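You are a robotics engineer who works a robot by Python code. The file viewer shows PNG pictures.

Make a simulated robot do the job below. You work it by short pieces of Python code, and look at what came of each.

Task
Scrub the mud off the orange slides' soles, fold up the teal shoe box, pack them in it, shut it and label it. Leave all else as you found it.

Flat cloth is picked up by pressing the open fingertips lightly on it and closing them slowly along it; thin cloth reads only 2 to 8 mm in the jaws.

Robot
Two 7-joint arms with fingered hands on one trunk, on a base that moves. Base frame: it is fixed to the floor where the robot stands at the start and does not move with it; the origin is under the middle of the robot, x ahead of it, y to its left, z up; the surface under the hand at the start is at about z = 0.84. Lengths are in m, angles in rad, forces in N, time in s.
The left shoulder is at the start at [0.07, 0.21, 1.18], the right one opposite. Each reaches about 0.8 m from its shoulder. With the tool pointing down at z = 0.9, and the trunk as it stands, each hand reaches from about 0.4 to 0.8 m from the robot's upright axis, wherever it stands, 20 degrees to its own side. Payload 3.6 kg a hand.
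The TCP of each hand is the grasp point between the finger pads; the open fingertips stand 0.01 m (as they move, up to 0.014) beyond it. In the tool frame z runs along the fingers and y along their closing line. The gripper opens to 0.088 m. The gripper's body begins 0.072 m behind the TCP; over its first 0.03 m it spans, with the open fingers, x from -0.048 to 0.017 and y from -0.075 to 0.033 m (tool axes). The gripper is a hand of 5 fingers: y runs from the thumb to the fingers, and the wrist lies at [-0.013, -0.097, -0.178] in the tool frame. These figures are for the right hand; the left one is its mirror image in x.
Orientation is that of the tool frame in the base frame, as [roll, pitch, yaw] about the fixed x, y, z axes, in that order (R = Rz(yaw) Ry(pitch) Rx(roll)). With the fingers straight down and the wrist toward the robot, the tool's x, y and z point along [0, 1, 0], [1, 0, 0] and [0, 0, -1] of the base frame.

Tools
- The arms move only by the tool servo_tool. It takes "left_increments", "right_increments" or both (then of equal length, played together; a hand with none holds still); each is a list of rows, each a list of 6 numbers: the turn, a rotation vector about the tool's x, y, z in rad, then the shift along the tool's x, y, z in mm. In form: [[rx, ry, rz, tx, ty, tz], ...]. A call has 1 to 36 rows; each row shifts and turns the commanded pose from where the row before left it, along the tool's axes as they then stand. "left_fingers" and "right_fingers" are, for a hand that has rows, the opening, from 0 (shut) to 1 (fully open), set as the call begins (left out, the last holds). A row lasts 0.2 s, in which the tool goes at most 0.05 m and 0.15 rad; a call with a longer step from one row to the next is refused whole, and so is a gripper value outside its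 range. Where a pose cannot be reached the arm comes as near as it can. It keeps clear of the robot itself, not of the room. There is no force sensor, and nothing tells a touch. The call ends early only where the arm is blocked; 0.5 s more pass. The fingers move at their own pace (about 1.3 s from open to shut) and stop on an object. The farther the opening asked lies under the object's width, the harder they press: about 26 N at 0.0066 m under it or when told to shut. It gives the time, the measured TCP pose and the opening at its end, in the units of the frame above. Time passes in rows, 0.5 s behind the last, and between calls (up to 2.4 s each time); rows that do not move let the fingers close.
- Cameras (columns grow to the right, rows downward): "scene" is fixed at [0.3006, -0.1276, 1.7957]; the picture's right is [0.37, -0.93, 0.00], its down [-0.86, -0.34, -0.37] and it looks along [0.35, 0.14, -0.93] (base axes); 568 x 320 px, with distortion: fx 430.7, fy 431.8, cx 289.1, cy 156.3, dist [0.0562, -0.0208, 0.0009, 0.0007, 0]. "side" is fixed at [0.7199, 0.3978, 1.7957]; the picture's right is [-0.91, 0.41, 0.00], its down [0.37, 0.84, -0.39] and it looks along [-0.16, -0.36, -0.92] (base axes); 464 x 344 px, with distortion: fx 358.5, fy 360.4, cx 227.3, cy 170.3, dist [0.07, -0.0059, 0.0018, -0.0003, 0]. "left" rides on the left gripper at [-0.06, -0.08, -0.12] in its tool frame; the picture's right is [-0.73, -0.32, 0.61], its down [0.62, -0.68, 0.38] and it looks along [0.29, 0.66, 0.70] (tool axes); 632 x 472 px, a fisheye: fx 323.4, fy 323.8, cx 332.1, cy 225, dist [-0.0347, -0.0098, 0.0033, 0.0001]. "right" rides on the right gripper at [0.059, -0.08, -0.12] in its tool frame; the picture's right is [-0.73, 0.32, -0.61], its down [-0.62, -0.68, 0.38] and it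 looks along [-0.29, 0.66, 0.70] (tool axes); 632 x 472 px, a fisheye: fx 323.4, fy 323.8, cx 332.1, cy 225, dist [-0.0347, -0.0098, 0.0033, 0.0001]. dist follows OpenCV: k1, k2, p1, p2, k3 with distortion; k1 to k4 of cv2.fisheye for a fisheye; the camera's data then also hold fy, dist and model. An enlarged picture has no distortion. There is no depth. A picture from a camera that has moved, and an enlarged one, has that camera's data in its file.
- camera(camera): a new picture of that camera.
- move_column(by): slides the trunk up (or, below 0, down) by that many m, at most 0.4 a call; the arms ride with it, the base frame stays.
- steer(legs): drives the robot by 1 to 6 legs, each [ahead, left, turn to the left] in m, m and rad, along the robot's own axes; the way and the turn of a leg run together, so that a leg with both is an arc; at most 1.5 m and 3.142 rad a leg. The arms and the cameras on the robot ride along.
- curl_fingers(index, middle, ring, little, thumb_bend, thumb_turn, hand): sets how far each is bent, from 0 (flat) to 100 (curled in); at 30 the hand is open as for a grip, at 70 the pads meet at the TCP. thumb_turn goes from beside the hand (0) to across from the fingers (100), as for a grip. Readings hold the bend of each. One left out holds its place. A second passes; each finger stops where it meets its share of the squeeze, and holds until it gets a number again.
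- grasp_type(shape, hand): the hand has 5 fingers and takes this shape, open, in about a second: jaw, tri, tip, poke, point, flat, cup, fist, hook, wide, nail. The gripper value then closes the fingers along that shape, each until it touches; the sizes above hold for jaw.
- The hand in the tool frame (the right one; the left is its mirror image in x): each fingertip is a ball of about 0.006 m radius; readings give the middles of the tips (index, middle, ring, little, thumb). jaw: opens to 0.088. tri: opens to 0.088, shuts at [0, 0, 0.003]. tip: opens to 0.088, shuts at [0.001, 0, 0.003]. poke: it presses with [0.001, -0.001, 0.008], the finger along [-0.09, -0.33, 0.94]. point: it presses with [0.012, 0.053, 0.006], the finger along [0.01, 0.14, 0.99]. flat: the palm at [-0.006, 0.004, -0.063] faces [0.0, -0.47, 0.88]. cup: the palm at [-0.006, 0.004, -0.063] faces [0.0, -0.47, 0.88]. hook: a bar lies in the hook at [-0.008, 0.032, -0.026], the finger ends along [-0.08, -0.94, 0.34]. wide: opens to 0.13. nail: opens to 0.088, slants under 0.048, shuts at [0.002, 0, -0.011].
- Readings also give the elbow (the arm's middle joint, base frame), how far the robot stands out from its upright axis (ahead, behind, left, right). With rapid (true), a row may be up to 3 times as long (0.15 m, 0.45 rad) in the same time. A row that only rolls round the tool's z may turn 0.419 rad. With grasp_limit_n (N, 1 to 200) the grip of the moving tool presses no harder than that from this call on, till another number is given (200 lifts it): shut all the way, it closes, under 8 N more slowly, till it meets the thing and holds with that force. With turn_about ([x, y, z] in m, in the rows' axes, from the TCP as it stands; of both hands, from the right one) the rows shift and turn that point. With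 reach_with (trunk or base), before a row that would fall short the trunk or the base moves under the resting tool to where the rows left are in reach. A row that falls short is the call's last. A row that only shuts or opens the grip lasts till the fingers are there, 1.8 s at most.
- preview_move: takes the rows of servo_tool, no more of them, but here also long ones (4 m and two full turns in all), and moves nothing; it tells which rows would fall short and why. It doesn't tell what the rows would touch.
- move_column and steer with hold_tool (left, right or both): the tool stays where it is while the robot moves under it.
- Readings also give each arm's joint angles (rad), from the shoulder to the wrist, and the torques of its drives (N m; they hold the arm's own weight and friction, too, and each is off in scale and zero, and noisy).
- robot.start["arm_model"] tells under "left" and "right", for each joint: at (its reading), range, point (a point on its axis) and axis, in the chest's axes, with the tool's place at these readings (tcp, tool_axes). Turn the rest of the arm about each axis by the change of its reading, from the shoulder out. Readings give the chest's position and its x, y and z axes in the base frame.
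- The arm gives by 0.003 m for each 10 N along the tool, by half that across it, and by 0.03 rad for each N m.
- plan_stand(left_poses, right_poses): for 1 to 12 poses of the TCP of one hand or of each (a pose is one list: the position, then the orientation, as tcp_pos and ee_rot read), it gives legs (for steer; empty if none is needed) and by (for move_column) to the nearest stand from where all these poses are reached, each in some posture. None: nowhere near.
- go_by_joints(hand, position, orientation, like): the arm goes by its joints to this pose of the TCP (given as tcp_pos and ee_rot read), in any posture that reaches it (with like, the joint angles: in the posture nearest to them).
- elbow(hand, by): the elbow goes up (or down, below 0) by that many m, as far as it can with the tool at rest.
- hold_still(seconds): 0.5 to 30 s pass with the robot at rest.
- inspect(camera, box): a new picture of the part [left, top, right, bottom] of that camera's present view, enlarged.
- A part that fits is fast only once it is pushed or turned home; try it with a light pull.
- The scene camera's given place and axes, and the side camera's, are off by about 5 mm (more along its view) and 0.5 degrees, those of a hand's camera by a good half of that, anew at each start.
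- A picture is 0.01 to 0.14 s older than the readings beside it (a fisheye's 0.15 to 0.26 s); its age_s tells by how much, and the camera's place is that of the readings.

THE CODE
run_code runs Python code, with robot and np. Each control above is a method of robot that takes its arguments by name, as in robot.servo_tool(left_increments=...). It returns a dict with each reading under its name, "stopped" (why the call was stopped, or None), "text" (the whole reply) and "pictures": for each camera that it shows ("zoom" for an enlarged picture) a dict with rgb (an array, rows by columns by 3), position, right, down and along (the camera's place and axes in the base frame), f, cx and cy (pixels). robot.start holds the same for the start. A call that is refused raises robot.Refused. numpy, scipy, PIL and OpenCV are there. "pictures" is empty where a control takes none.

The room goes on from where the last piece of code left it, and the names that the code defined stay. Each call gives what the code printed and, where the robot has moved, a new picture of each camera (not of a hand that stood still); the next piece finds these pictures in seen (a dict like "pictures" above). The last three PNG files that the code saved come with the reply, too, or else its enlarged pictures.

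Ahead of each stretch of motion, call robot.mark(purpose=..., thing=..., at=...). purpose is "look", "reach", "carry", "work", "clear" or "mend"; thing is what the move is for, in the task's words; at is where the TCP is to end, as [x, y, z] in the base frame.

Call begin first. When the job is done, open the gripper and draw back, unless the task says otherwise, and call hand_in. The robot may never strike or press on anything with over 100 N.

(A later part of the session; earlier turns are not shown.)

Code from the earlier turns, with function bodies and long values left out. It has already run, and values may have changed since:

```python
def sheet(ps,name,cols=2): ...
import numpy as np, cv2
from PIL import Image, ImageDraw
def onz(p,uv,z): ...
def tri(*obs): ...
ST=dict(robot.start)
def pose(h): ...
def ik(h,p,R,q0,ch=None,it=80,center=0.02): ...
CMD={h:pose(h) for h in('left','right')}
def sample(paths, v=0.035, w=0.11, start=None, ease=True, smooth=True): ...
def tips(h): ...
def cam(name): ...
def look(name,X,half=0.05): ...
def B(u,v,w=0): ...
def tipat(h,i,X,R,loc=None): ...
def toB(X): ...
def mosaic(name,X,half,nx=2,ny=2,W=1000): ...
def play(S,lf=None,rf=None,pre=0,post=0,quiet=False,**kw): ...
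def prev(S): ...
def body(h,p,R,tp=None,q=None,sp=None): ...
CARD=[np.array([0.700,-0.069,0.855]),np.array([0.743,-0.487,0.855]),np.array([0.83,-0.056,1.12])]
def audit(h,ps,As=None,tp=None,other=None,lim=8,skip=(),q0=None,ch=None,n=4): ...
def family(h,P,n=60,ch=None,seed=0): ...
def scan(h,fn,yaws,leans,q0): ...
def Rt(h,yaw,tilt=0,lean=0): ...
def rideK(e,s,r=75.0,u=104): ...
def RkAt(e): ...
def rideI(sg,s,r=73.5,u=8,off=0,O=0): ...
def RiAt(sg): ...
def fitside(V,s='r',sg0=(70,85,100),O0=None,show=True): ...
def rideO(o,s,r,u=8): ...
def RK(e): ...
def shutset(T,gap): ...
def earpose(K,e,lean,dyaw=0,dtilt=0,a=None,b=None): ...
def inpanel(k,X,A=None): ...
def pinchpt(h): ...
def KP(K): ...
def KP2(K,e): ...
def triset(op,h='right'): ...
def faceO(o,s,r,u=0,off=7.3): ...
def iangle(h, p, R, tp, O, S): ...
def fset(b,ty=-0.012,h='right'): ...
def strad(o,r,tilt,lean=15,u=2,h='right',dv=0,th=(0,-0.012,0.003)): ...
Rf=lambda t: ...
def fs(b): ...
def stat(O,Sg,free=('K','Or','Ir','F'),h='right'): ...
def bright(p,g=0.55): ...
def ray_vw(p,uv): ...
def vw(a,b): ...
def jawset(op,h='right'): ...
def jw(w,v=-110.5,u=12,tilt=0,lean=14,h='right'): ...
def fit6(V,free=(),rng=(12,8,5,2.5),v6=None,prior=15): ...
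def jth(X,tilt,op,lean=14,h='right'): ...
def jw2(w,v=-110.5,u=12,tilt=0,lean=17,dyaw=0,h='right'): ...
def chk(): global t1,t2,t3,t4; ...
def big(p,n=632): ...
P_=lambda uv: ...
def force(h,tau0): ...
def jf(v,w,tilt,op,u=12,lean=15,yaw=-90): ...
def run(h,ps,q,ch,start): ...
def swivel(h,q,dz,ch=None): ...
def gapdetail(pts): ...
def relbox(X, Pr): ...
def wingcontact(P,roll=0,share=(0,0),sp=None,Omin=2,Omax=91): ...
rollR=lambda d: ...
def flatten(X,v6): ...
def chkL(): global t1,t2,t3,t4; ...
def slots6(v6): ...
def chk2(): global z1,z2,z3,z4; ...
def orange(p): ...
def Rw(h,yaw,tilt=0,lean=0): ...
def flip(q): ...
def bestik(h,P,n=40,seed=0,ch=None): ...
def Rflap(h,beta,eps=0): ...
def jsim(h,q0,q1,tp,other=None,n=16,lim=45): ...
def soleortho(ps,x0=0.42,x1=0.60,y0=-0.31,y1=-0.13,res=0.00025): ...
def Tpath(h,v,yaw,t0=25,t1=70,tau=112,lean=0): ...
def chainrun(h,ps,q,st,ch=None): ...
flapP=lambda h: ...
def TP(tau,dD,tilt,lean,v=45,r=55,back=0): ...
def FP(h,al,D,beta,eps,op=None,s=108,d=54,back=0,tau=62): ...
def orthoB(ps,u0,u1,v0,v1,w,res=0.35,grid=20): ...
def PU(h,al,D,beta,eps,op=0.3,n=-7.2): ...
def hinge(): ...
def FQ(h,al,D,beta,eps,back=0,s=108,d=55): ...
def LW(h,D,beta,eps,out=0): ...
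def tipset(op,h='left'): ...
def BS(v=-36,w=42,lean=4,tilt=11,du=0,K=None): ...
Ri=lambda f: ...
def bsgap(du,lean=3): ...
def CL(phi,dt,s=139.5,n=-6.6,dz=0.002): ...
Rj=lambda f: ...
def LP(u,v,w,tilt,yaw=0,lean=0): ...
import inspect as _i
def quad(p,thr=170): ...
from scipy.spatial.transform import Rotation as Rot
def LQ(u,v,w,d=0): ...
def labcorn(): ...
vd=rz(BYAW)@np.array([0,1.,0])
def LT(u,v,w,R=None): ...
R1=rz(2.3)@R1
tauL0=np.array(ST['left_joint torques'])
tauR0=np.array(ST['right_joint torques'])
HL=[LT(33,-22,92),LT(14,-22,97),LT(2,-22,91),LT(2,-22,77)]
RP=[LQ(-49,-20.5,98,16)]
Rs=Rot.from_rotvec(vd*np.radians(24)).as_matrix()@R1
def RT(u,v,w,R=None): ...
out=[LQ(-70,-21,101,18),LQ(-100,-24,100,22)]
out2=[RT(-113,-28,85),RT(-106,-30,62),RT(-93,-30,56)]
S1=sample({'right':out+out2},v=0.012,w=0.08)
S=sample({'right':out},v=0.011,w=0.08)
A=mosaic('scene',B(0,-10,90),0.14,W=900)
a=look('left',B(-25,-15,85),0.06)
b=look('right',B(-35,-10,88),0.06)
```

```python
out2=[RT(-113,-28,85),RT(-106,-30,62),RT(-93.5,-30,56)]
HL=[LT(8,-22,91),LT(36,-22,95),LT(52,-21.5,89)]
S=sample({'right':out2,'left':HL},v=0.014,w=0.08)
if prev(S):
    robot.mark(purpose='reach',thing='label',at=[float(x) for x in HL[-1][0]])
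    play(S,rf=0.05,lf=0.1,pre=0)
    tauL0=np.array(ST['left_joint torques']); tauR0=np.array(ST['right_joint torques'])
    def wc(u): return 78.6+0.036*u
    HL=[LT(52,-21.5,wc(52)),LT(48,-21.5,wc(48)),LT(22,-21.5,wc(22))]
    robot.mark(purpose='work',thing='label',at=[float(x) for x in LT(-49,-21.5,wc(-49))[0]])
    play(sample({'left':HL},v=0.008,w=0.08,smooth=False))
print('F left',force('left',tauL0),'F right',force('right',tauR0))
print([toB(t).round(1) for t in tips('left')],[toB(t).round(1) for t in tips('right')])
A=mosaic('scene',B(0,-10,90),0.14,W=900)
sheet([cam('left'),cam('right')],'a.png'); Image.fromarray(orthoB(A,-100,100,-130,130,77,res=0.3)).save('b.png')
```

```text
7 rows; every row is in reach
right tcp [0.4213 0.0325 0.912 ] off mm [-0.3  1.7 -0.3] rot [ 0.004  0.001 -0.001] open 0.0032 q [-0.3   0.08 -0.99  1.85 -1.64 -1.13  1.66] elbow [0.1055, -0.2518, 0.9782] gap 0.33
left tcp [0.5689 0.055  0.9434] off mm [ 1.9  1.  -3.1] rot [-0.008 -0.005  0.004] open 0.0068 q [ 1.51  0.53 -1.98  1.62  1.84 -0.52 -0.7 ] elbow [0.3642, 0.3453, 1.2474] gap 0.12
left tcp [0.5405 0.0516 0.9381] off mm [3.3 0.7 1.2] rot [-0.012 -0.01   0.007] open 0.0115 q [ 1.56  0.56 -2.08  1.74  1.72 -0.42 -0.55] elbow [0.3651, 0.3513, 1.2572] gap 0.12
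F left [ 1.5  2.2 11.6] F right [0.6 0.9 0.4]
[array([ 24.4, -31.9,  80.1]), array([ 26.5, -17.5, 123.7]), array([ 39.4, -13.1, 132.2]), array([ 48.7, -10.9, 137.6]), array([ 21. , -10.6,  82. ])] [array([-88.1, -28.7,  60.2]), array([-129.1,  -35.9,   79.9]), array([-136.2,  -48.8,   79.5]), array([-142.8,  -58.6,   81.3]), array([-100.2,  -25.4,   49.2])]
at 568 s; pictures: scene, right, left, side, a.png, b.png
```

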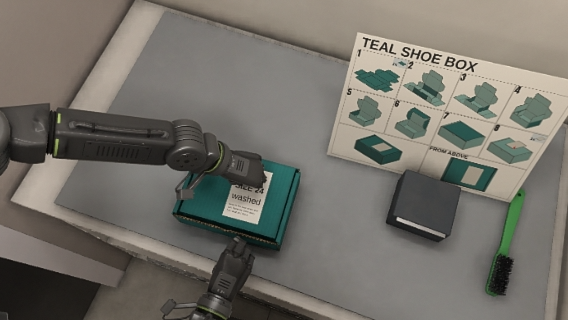

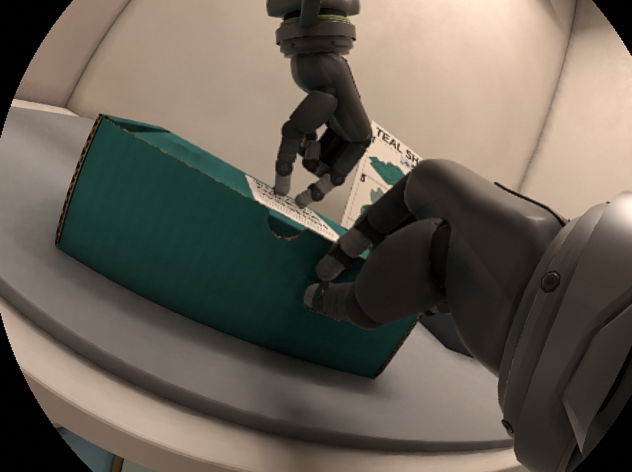

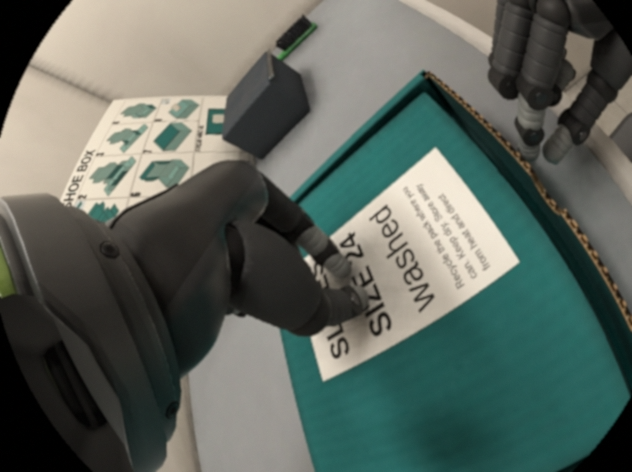

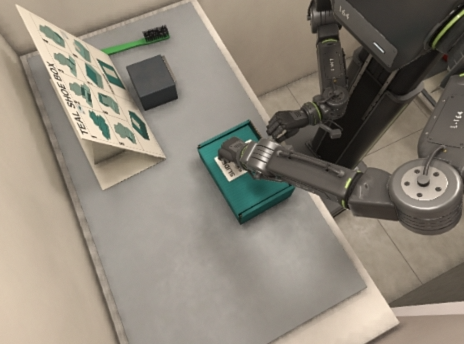

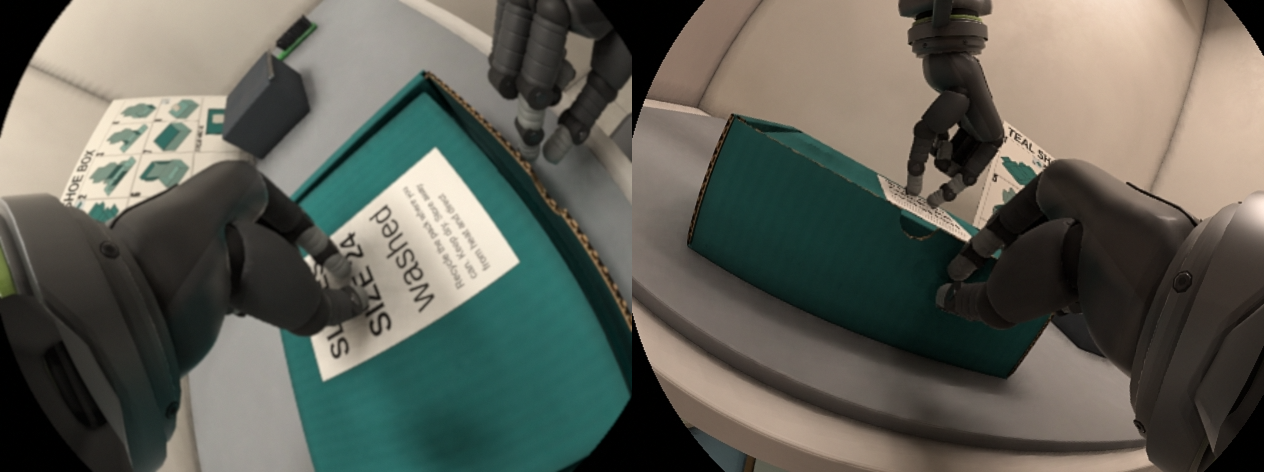

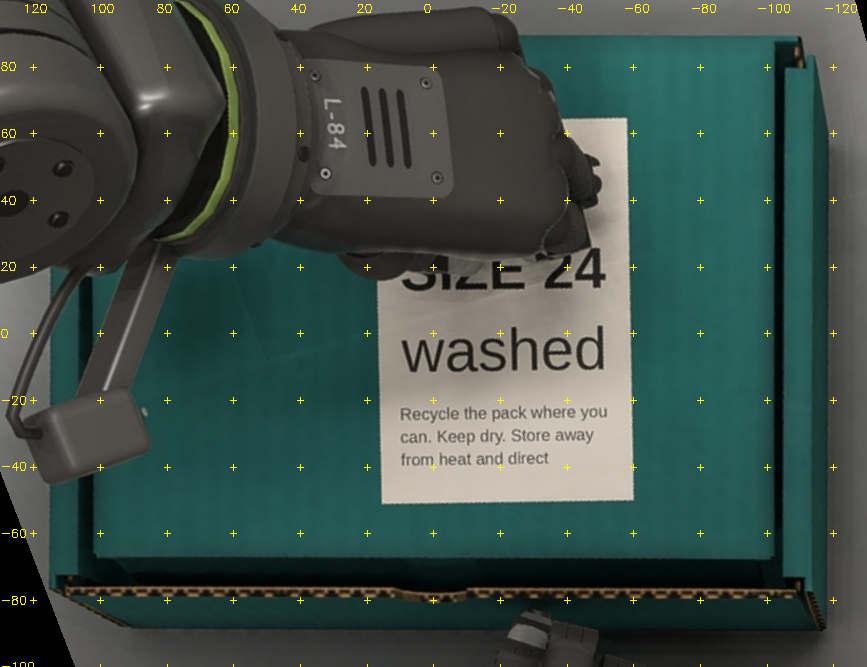

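```python
BO=B(4.7,0,0)
robot.mark(purpose='work',thing='label',at=[float(x) for x in LT(-51,-21.5,wc(-51))[0]])
play(sample({'left':[LT(-51,-22,wc(-51))]},v=0.01,w=0.08))
print('F left',force('left',tauL0),'F right',force('right',tauR0),[toB(t).round(1) for t in tips('left')[[0,4]]])
RL=Rt('left',-90,0,6)
HL=[LT(-46,-22,89),LT(0,-22,97),LT(44,-22,94),LT(52,-22,88)]
S=sample({'left':HL},v=0.022,w=0.08)
S2=sample({'left':[LT(52,-22,wc(52)),LT(47,-22,wc(47)),LT(-51,-22,wc(-51))]},v=0.01,w=0.08,smooth=False,start={'left':HL[-1]})
if prev({'left':S['left']+S2['left']}):
    robot.mark(purpose='reach',thing='label',at=[float(x) for x in HL[-1][0]])
    play({'left':S['left'][:2]},quiet=True); play({'left':S['left'][2:]},lf=0.52)
    print([toB(t).round(1) for t in tips('left')[[0,4]]])
    robot.mark(purpose='work',thing='label',at=[float(x) for x in S2['left'][-1][0]])
    play(S2)
print('F left',force('left',tauL0),'F right',force('right',tauR0),[toB(t).round(1) for t in tips('left')[[0,4]]])
A=mosaic('scene',B(0,-10,90),0.14,W=900)
sheet([cam('left'),cam('right')],'a.png'); Image.fromarray(orthoB(A,-100,100,-130,130,77,res=0.3)).save('b.png')
```

```text
left tcp [0.4729 0.0434 0.9353] off mm [3.6 0.1 1.1] rot [-0.008 -0.012  0.005] open 0.0103 q [ 1.58  0.62 -2.15  2.    1.19 -0.39 -0.02] elbow [0.3537, 0.3684, 1.2645] gap 0.10
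F left [ 9.8  2.5 17.6] F right [-2.4  0.3 -0.9] [array([-48.4, -33. ,  77.3]), array([-45.8, -12.1,  79.2])]
20 rows; every row is in reach
left tcp [0.5753 0.0567 0.9423] off mm [ 3.6  2.7 -3.2] rot [-0.008 -0.002  0.01 ] open 0.0445 q [ 1.47  0.52 -1.94  1.55  1.94 -0.58 -0.89] elbow [0.3709, 0.3412, 1.2439] gap 0.13
[array([ 55.3, -48.4,  84.6]), array([54.5, 11. , 85.4])]
left tcp [0.4732 0.0447 0.9366] off mm [3.9 1.4 2.4] rot [-0.007 -0.005  0.004] open 0.0457 q [ 1.59  0.61 -2.16  1.97  1.42 -0.38 -0.3 ] elbow [0.3515, 0.3672, 1.2678] gap 0.10
F left [ 6.5  2.6 16.3] F right [-1.1 -0.1  1.4] [array([-46.7, -50.5,  78.6]), array([-48.3,   7.4,  79.5])]
at 576 s; pictures: scene, right, left, side, a.png, b.png
```

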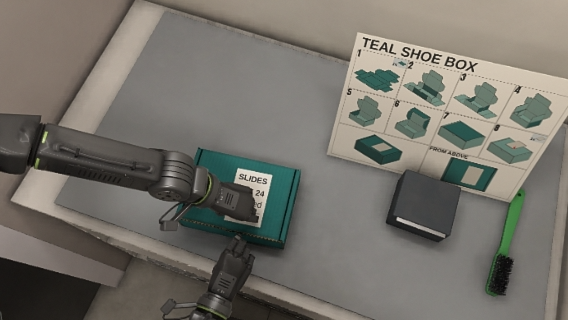

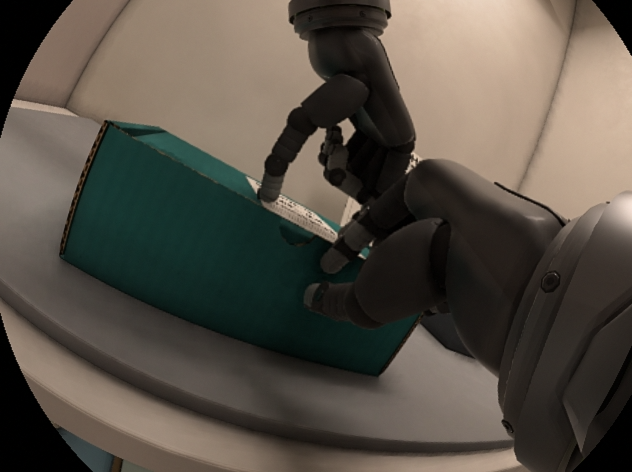

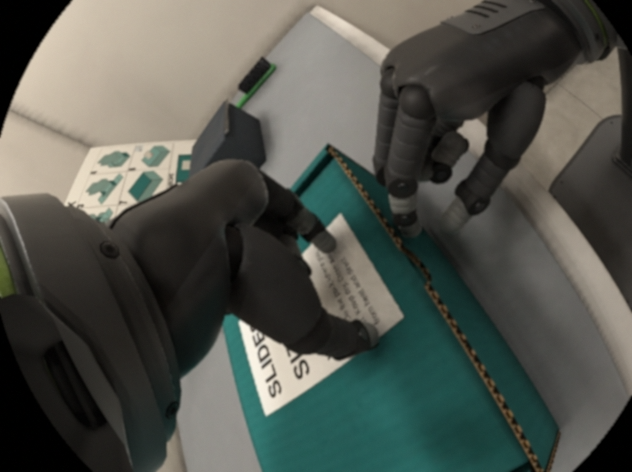

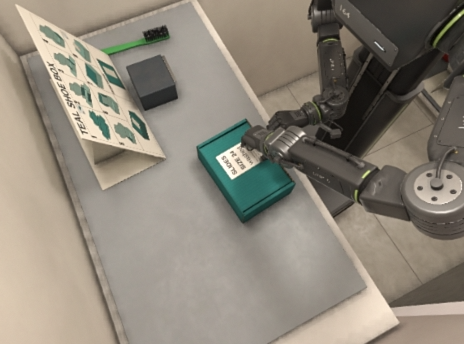

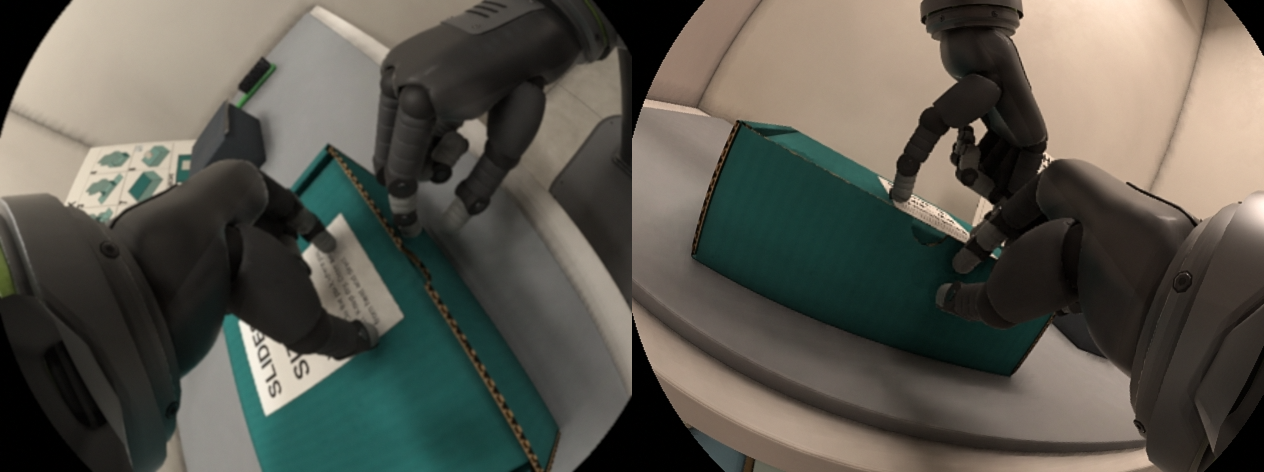

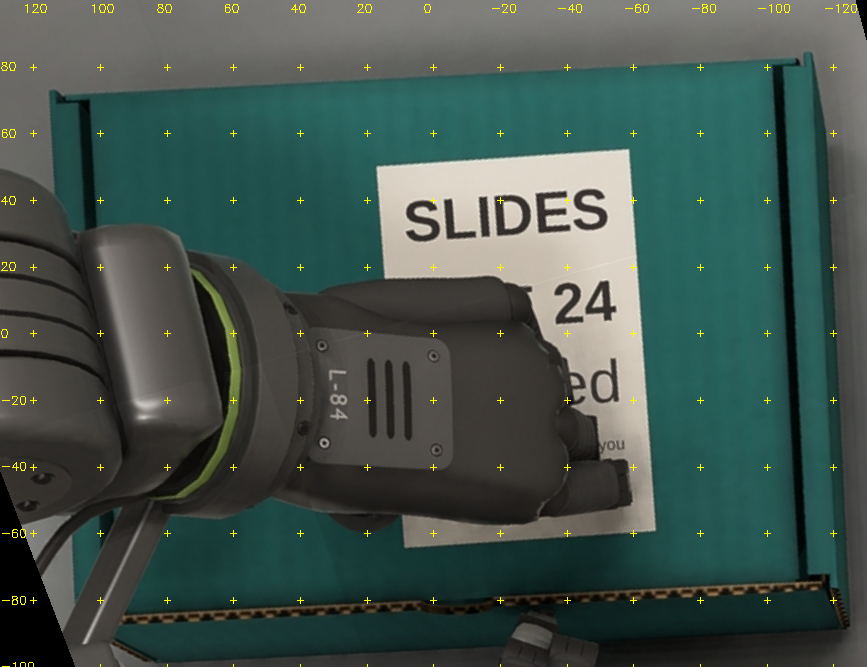

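```python
s0=robot.start['pictures']; print(s0.keys())
sc=cam('scene'); sd=cam('side')
def up(a,k=2): return cv2.resize(a,None,fx=k,fy=k,interpolation=cv2.INTER_CUBIC)
Image.fromarray(np.vstack([up(s0['scene']['rgb']),up(sc['rgb'])])).save('a.png')
Image.fromarray(np.hstack([up(s0['side']['rgb']),up(sd['rgb'])])).save('b.png')
C1=mosaic('scene',np.array([0.80,-0.25,0.98]),0.30,W=1000); C2=mosaic('side',np.array([0.82,-0.25,0.98]),0.32,W=1000)
sheet([C1,C2],'c.png')
print(CARD)
```

```text
dict_keys(['scene', 'right', 'left', 'side'])
[array([ 0.7  , -0.069,  0.855]), array([ 0.743, -0.487,  0.855]), array([ 0.83 , -0.056,  1.12 ])]
at 576 s; pictures: a.png, b.png, c.png
```

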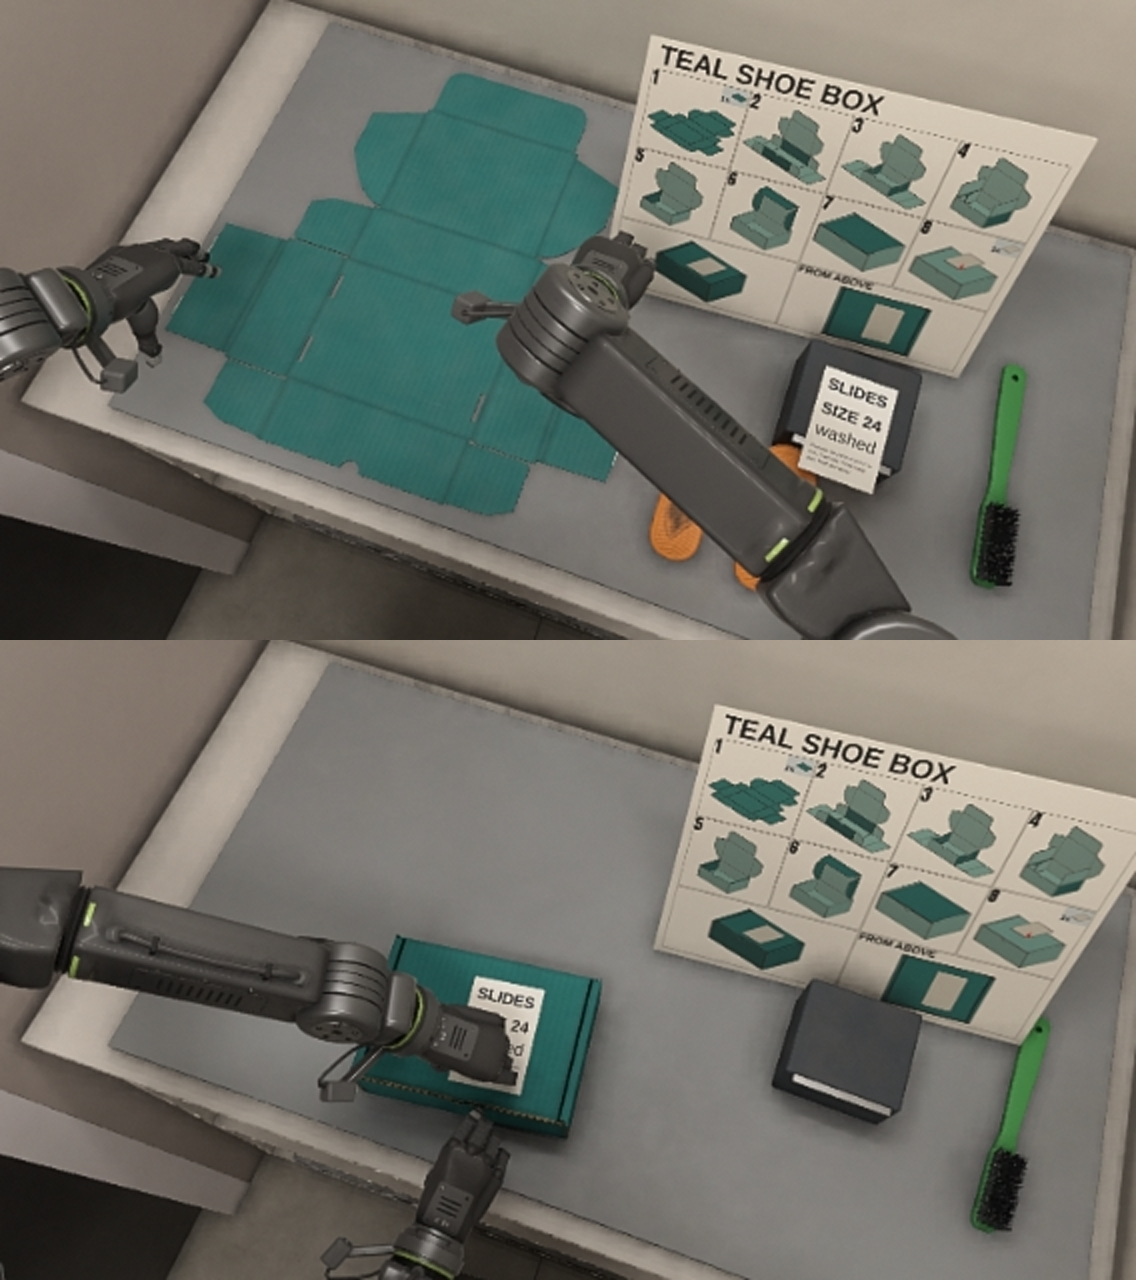

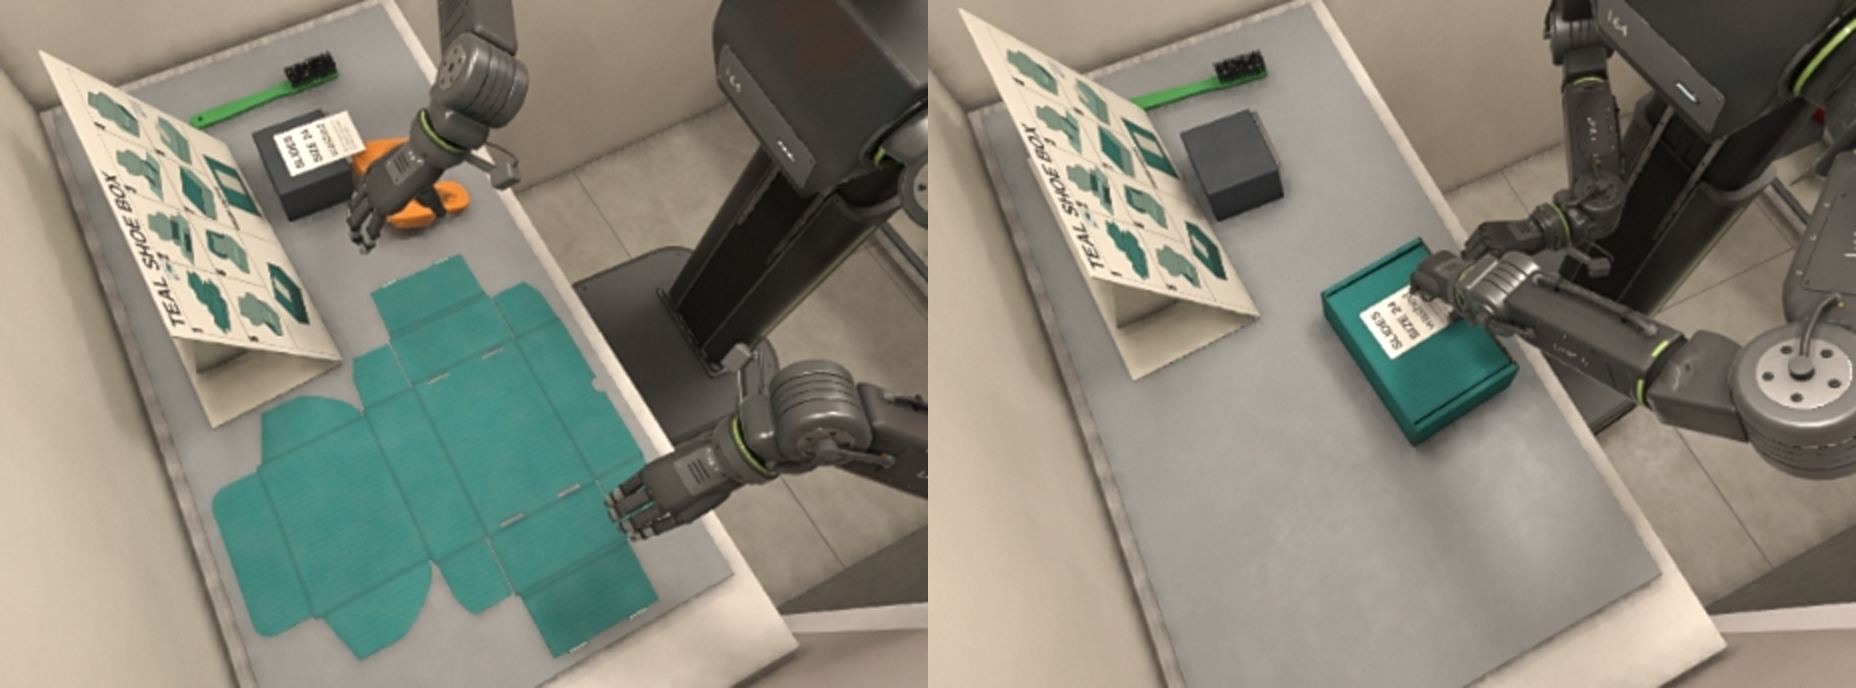

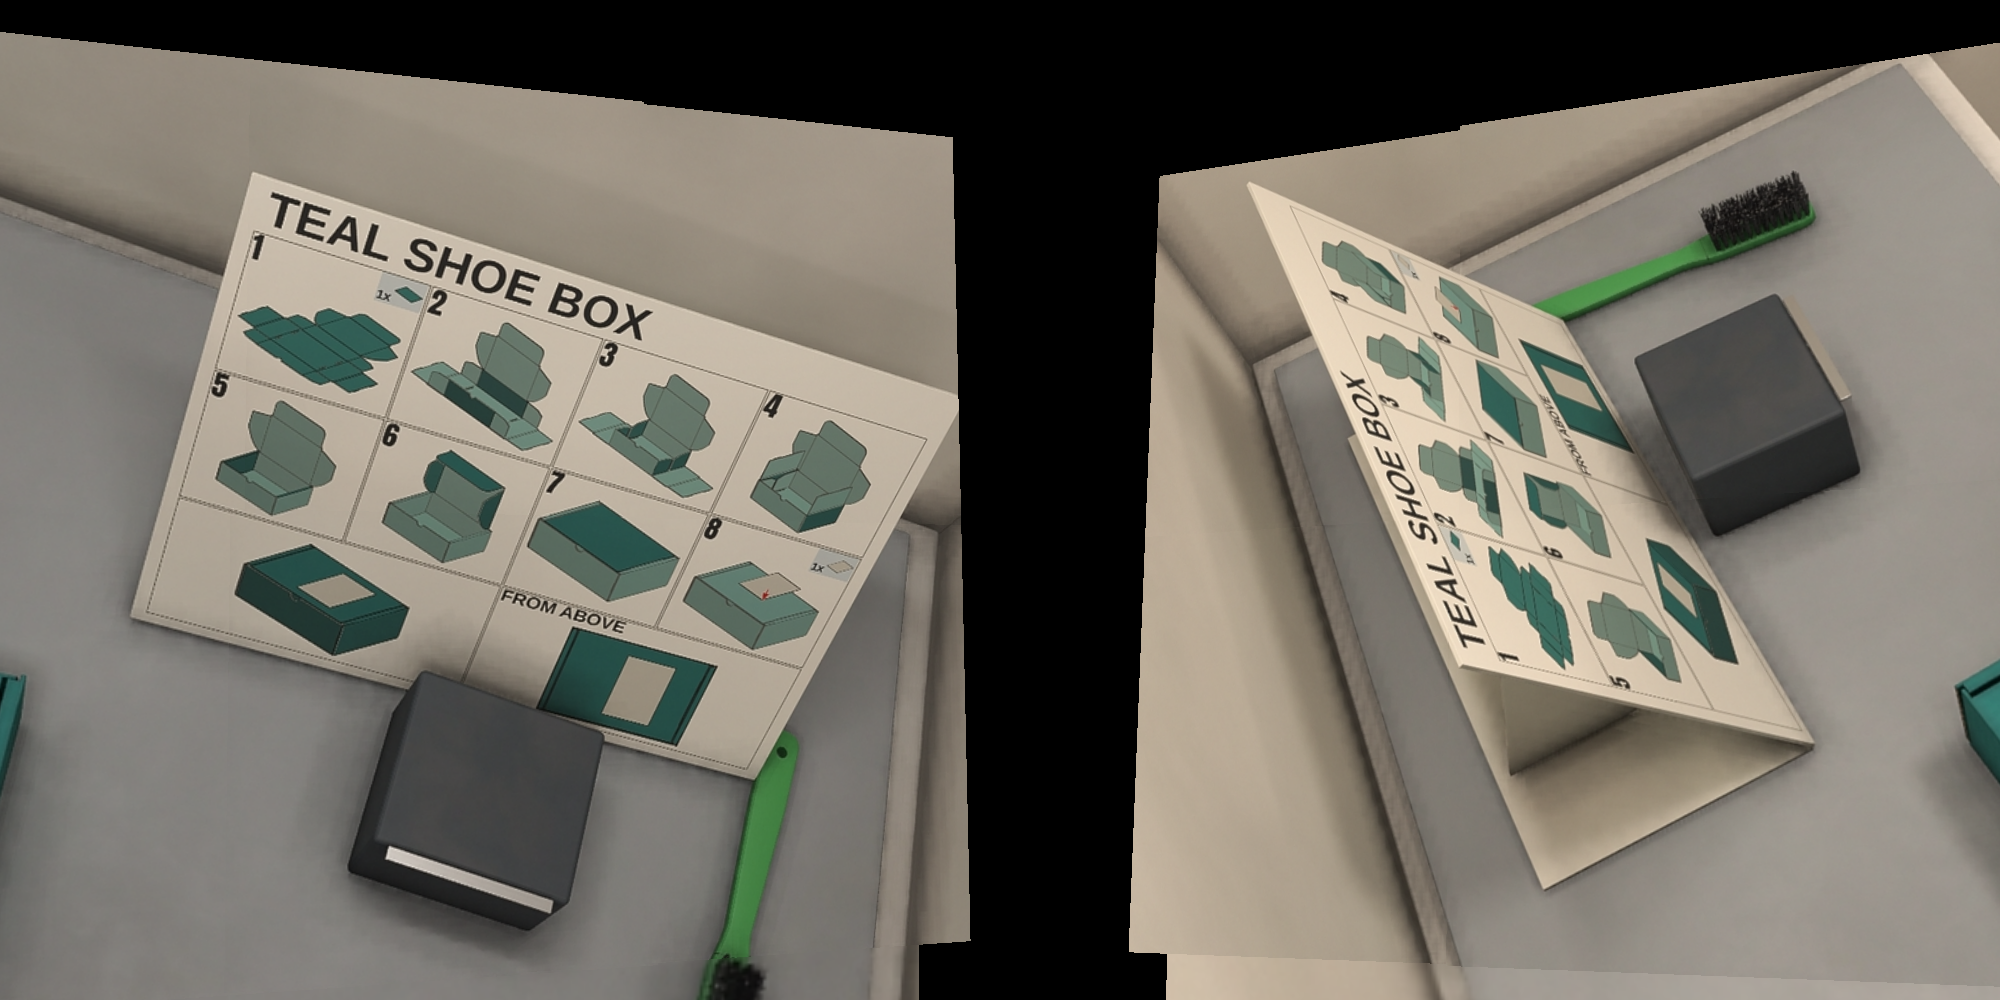

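```python
h2=lambda x,y:((x-0.5)/2,(y-0.5)/2)
TLn=tri((C1,(252,172)),(C2,(460,667))); BLn=tri((C1,(131,617)),(C2,(813,745))); TRn=tri((C1,(961,400)),(C2,(248,183)))
print('now TL',TLn,'\nBL',BLn,'\nTR',TRn,'\nBR',onz(C1,(755,779),0.857),'back-left',onz(C2,(544,889),0.856),'strut foot',onz(C2,(511,774),0.857))
TL0=tri((sc,h2(651,35)),(sd,h2(170,336))); TR0=tri((sc,h2(1098,138)),(sd,h2(40,51)))
print('start TL',TL0,'\nTR',TR0,'\nBL',onz(sd,h2(342,361),0.857),'BR',onz(sc,h2(960,378),0.857),'back-left',onz(sd,h2(213,426),0.856))
print('brush hole',onz(sc,h2(1014,377),0.865),onz(sc,h2(1042,1028-640),0.865),'head',onz(sc,h2(982,585),0.865),onz(sc,h2(982,1228-640),0.865))
a=look('side',TLn[0]+np.array([0,0,-0.06]),0.09); b=look('left',np.array([0.80,-0.1,0.98]),0.18); Image.fromarray(a['rgb']).save('a.png'); Image.fromarray(b['rgb']).save('b.png')
```

```text
now TL (array([ 0.8487, -0.052 ,  1.1187]), array([0.0001, 0.0001])) 
BL (array([ 0.7005, -0.0691,  0.8565]), array([0.0004, 0.0004])) 
TR (array([ 0.8907, -0.4692,  1.119 ]), array([0.001, 0.001])) 
BR [ 0.744  -0.4875  0.857 ] back-left [ 0.8905 -0.0491  0.856 ] strut foot [ 0.8887 -0.1331  0.857 ]
start TL (array([0.859 , 0.0164, 1.1198]), array([0.0014, 0.0014])) 
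TR (array([ 0.8964, -0.3999,  1.1211]), array([0.0003, 0.0003])) 
BL [ 0.7109 -0.0002  0.857 ] BR [ 0.7503 -0.4187  0.857 ] back-left [0.9    0.0162 0.856 ]
brush hole [ 0.7702 -0.4712  0.865 ] [ 0.7689 -0.5021  0.865 ] head [ 0.535  -0.4828  0.865 ] [ 0.5321 -0.4833  0.865 ]
at 576 s; pictures: a.png, b.png
```

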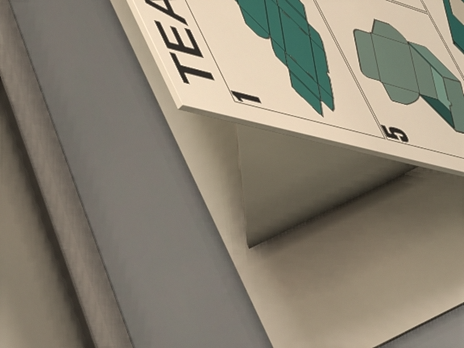

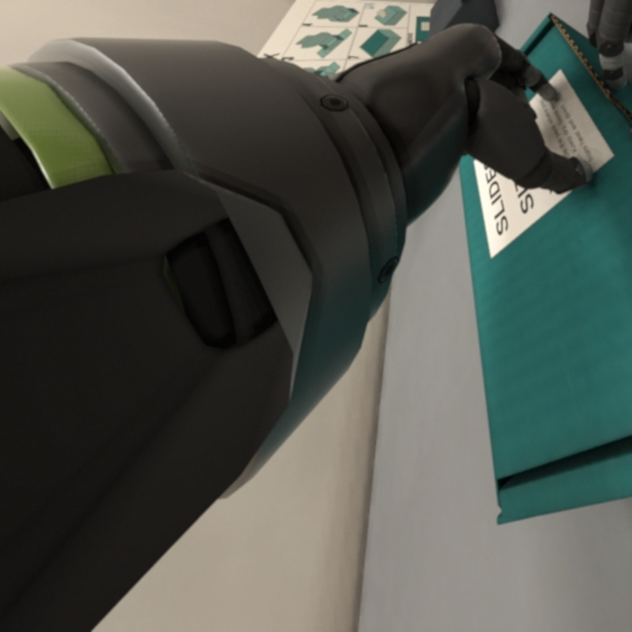

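```python
BRn=np.array([0.744,-0.4875,0.857]); upv=TRn[0]-BRn; print(np.linalg.norm(upv)); upv/=np.linalg.norm(upv)
wv=BLn[0]-BRn; wv/=np.linalg.norm(wv); nb=np.cross(wv,upv); nb/=np.linalg.norm(nb); print(upv,wv,nb)
E=BRn+0.179*upv; print(E)
for yaw,tilt in[(0,58),(-5,55),(-8,52),(-12,50)]:
    Rc=Rw('right',yaw,tilt,0)
    st=E-0.026*wv+0.010*nb; en=E-0.007*wv+0.010*nb+np.array([0.006,0.069,0])
    RP=[(np.array([0.405,0.02,0.945]),Rw('right',5,50,-8)),(np.array([0.45,-0.09,1.02]),Rw('right',2,52,-4)),(np.array([0.62,-0.38,1.06]),Rc),(st-0.06*nb-0.004*wv,Rc),(st,Rc),(en,Rc)]
    S=sample({'right':RP}); print(yaw,tilt); prev(S)
    T=tipset(0.7,'right')[[0,4]]; print([np.round([(st+Rc@t-BRn)@a*1000 for a in(wv,upv,nb)]) for t in T])
print(pose('right')[1].round(2),Rw('right',5,50,-8).round(2),Rw('right',5,50,8).round(2))
```

```text
0.3008376508406489
[0.4876 0.0608 0.871 ] [-0.1035  0.9946 -0.0011] [ 0.8664  0.0896 -0.4912]
[ 0.8313 -0.4766  1.0129]
0 58
28 rows; every row is in reach
[array([-27., 215.,  15.]), array([-23., 142.,  11.])]
-5 55
28 rows; every row is in reach
[array([-29., 214.,  16.]), array([-21., 142.,  10.])]
-8 52
28 rows; every row is in reach
[array([-30., 214.,  18.]), array([-20., 143.,   8.])]
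-12 50
28 rows; right hand would fall short: row 10 (row 10: joint 4 at its end (1 is at the shoulder); short by 0.012 m and 0.017 rad; another posture of the arm reaches the last pose; with reach_with the robot looks for a place from which the rows are in reach)
[array([-32., 213.,  19.]), array([-18., 143.,   7.])]
[[ 0.01  0.69  0.73]
 [ 0.98 -0.15  0.12]
 [ 0.19  0.71 -0.68]] [[-0.19  0.64  0.74]
 [ 0.98  0.06  0.2 ]
 [ 0.09  0.77 -0.64]] [[ 0.02  0.64  0.77]
 [ 1.    0.06 -0.07]
 [-0.09  0.77 -0.64]]
at 576 s; pictures: scene, side
```

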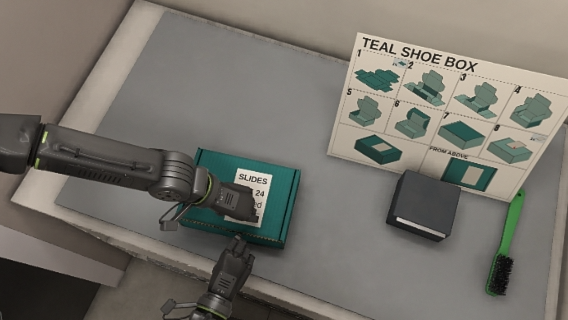

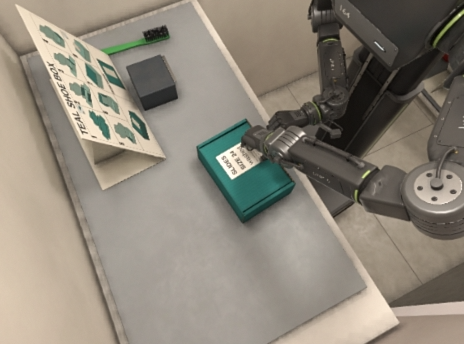

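```python
Rc=Rw('right',3,58,0)
st=E-0.024*wv+0.009*nb; en=E-0.007*wv+0.009*nb+np.array([0.006,0.069,0])
pL,RLn=CMD['left']; pR,RRn=CMD['right']
R_a=[(pR+np.array([-0.020,-0.003,0.012]),RRn),(np.array([0.40,0.005,0.965]),Rw('right',6,49,-7))]
L_a=[(pL+np.array([0,0.002,0.025]),RLn),(pL+np.array([0,0.03,0.07]),Rw('left',-78,2,6))]
R_b=[(np.array([0.46,-0.11,1.025]),Rw('right',4,53,-3)),(np.array([0.62,-0.38,1.06]),Rc),(st-0.06*nb-0.004*wv,Rc),(st,Rc)]
L_b=[(np.array([0.475,0.15,1.05]),Rw('left',-64,8,5)),(np.array([0.47,0.24,1.08]),Rw('left',-48,15,3)),(np.array([0.465,0.285,1.09]),Rw('left',-38,19,1)),(np.array([0.465,0.30,1.09]),Rw('left',-35,20,0))]
S=sample({'right':R_a+R_b,'left':L_a+L_b},v=0.035,w=0.1)
ok=prev(S); prev({'right':S['right']+sample({'right':[(en,Rc)]},start={'right':(st,Rc)})['right']})
for h in S:
    q=np.array(ST[h+'_joint angles'])
    r=chainrun(h,S[h],q,CMD[h]); print(type(r),len(r)); 
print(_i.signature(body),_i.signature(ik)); print(r[-1] if isinstance(r,list) else r)
print([p[0].round(3).tolist() for p in S['right']])
```

```text
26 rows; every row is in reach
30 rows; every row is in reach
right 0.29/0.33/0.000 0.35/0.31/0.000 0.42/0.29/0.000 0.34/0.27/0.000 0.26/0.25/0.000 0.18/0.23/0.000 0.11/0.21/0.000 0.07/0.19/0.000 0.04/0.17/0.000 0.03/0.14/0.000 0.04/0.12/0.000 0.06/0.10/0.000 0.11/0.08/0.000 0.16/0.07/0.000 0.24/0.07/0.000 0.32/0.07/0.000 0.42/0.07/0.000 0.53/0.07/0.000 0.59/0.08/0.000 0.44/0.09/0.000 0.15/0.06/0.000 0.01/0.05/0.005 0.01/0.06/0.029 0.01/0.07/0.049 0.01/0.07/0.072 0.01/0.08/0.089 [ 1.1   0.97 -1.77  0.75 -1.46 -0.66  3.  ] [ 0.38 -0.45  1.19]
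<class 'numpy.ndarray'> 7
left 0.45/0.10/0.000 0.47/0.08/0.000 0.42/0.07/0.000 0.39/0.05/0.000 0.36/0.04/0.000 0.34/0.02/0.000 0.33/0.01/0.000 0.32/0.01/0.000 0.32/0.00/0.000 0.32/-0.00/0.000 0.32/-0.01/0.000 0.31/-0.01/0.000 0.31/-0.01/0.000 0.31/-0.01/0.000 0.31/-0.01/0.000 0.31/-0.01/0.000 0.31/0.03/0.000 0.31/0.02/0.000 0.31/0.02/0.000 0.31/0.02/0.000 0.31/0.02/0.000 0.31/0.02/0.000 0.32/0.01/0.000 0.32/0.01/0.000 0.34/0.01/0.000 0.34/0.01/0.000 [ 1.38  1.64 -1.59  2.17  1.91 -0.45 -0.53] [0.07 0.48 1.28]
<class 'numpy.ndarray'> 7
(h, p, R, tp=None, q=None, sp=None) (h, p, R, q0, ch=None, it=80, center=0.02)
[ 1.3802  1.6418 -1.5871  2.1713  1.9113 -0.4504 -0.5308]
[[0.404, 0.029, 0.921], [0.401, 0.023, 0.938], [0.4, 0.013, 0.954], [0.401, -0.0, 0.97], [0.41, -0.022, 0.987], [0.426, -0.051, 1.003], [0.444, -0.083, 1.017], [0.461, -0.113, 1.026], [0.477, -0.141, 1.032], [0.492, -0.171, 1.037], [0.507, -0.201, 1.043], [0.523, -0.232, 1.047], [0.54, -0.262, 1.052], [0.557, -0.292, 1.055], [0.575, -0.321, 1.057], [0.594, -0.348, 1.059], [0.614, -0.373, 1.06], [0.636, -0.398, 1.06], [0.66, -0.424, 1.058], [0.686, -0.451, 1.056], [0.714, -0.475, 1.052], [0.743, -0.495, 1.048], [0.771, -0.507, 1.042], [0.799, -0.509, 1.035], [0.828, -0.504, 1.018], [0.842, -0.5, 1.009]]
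at 576 s; pictures: scene, side
```

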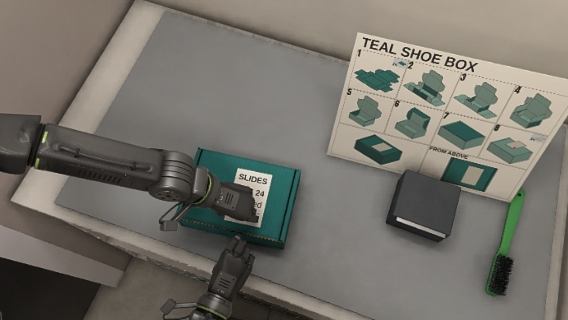

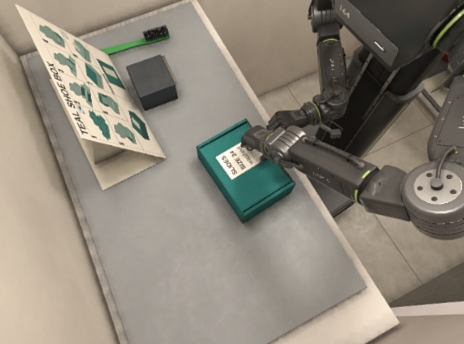

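```python
L_b=[(np.array([0.485,0.12,1.04]),Rw('left',-68,7,6)),(np.array([0.505,0.17,1.06]),Rw('left',-58,11,6)),(np.array([0.52,0.195,1.065]),Rw('left',-52,13,6))]
R_b=R_b[:3]
S=sample({'right':R_a+R_b,'left':L_a+L_b},v=0.035,w=0.1)
chainrun('left',S['left'],np.array(ST['left_joint angles']),CMD['left'])
if prev(S):
    k=4
    robot.mark(purpose='clear',thing='teal shoe box',at=[float(x) for x in S['right'][k-1][0]])
    play({h:ps[:k] for h,ps in S.items()},quiet=True)
    robot.mark(purpose='mend',thing='instruction card',at=[float(x) for x in R_b[-1][0]])
    play({h:ps[k:] for h,ps in S.items()},lf=1.0,rf=0.7)
print([np.round([(t-BRn)@a*1000 for a in(wv,upv,nb)]) for t in tips('right')])
A=mosaic('scene',B(0,-10,90),0.15,W=900); Bq=mosaic('side',B(0,-10,90),0.15,W=900); sheet([A,Bq],'a.png')
```

```text
left 0.45/0.10/0.000 0.47/0.08/0.000 0.42/0.07/0.000 0.39/0.05/0.000 0.37/0.04/0.000 0.37/0.03/0.000 0.37/0.03/0.000 0.36/0.02/0.000 0.37/0.02/0.000 0.37/0.02/0.000 0.37/0.01/0.000 0.38/0.01/0.000 0.38/0.01/0.000 0.38/0.01/0.000 0.38/0.01/0.000 0.38/0.01/0.000 0.39/0.00/0.000 0.39/0.00/0.000 0.40/0.00/0.000 0.40/0.00/0.000 0.41/0.00/0.000 0.41/0.00/0.000 0.42/0.00/0.000 0.42/0.00/0.000 [ 1.4   1.22 -1.59  2.09  1.53 -0.57 -0.26] [0.2  0.47 1.26]
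24 rows; every row is in reach
right tcp [ 0.7877 -0.5081  1.0364] off mm [-2.3  0.9 -1.6] rot [-0.     0.002  0.001] open 0.0651 q [ 0.35  0.66  0.26  1.04 -0.95  0.4   1.46] elbow [0.3162, -0.4158, 1.0651] gap 0.05
left tcp [0.5216 0.1955 1.0609] off mm [ 1.6  0.5 -4.1] rot [-0.008 -0.002  0.008] open 0.076 q [ 1.82  1.19 -2.09  2.11  1.59 -0.4  -0.24] elbow [0.2035, 0.4695, 1.2986] gap 0.00
[array([-27., 214., -46.]), array([-31., 174., -92.]), array([-44., 172., -99.]), array([ -54.,  171., -105.]), array([-24., 138., -51.])]
at 585 s; pictures: scene, right, left, side, a.png
```

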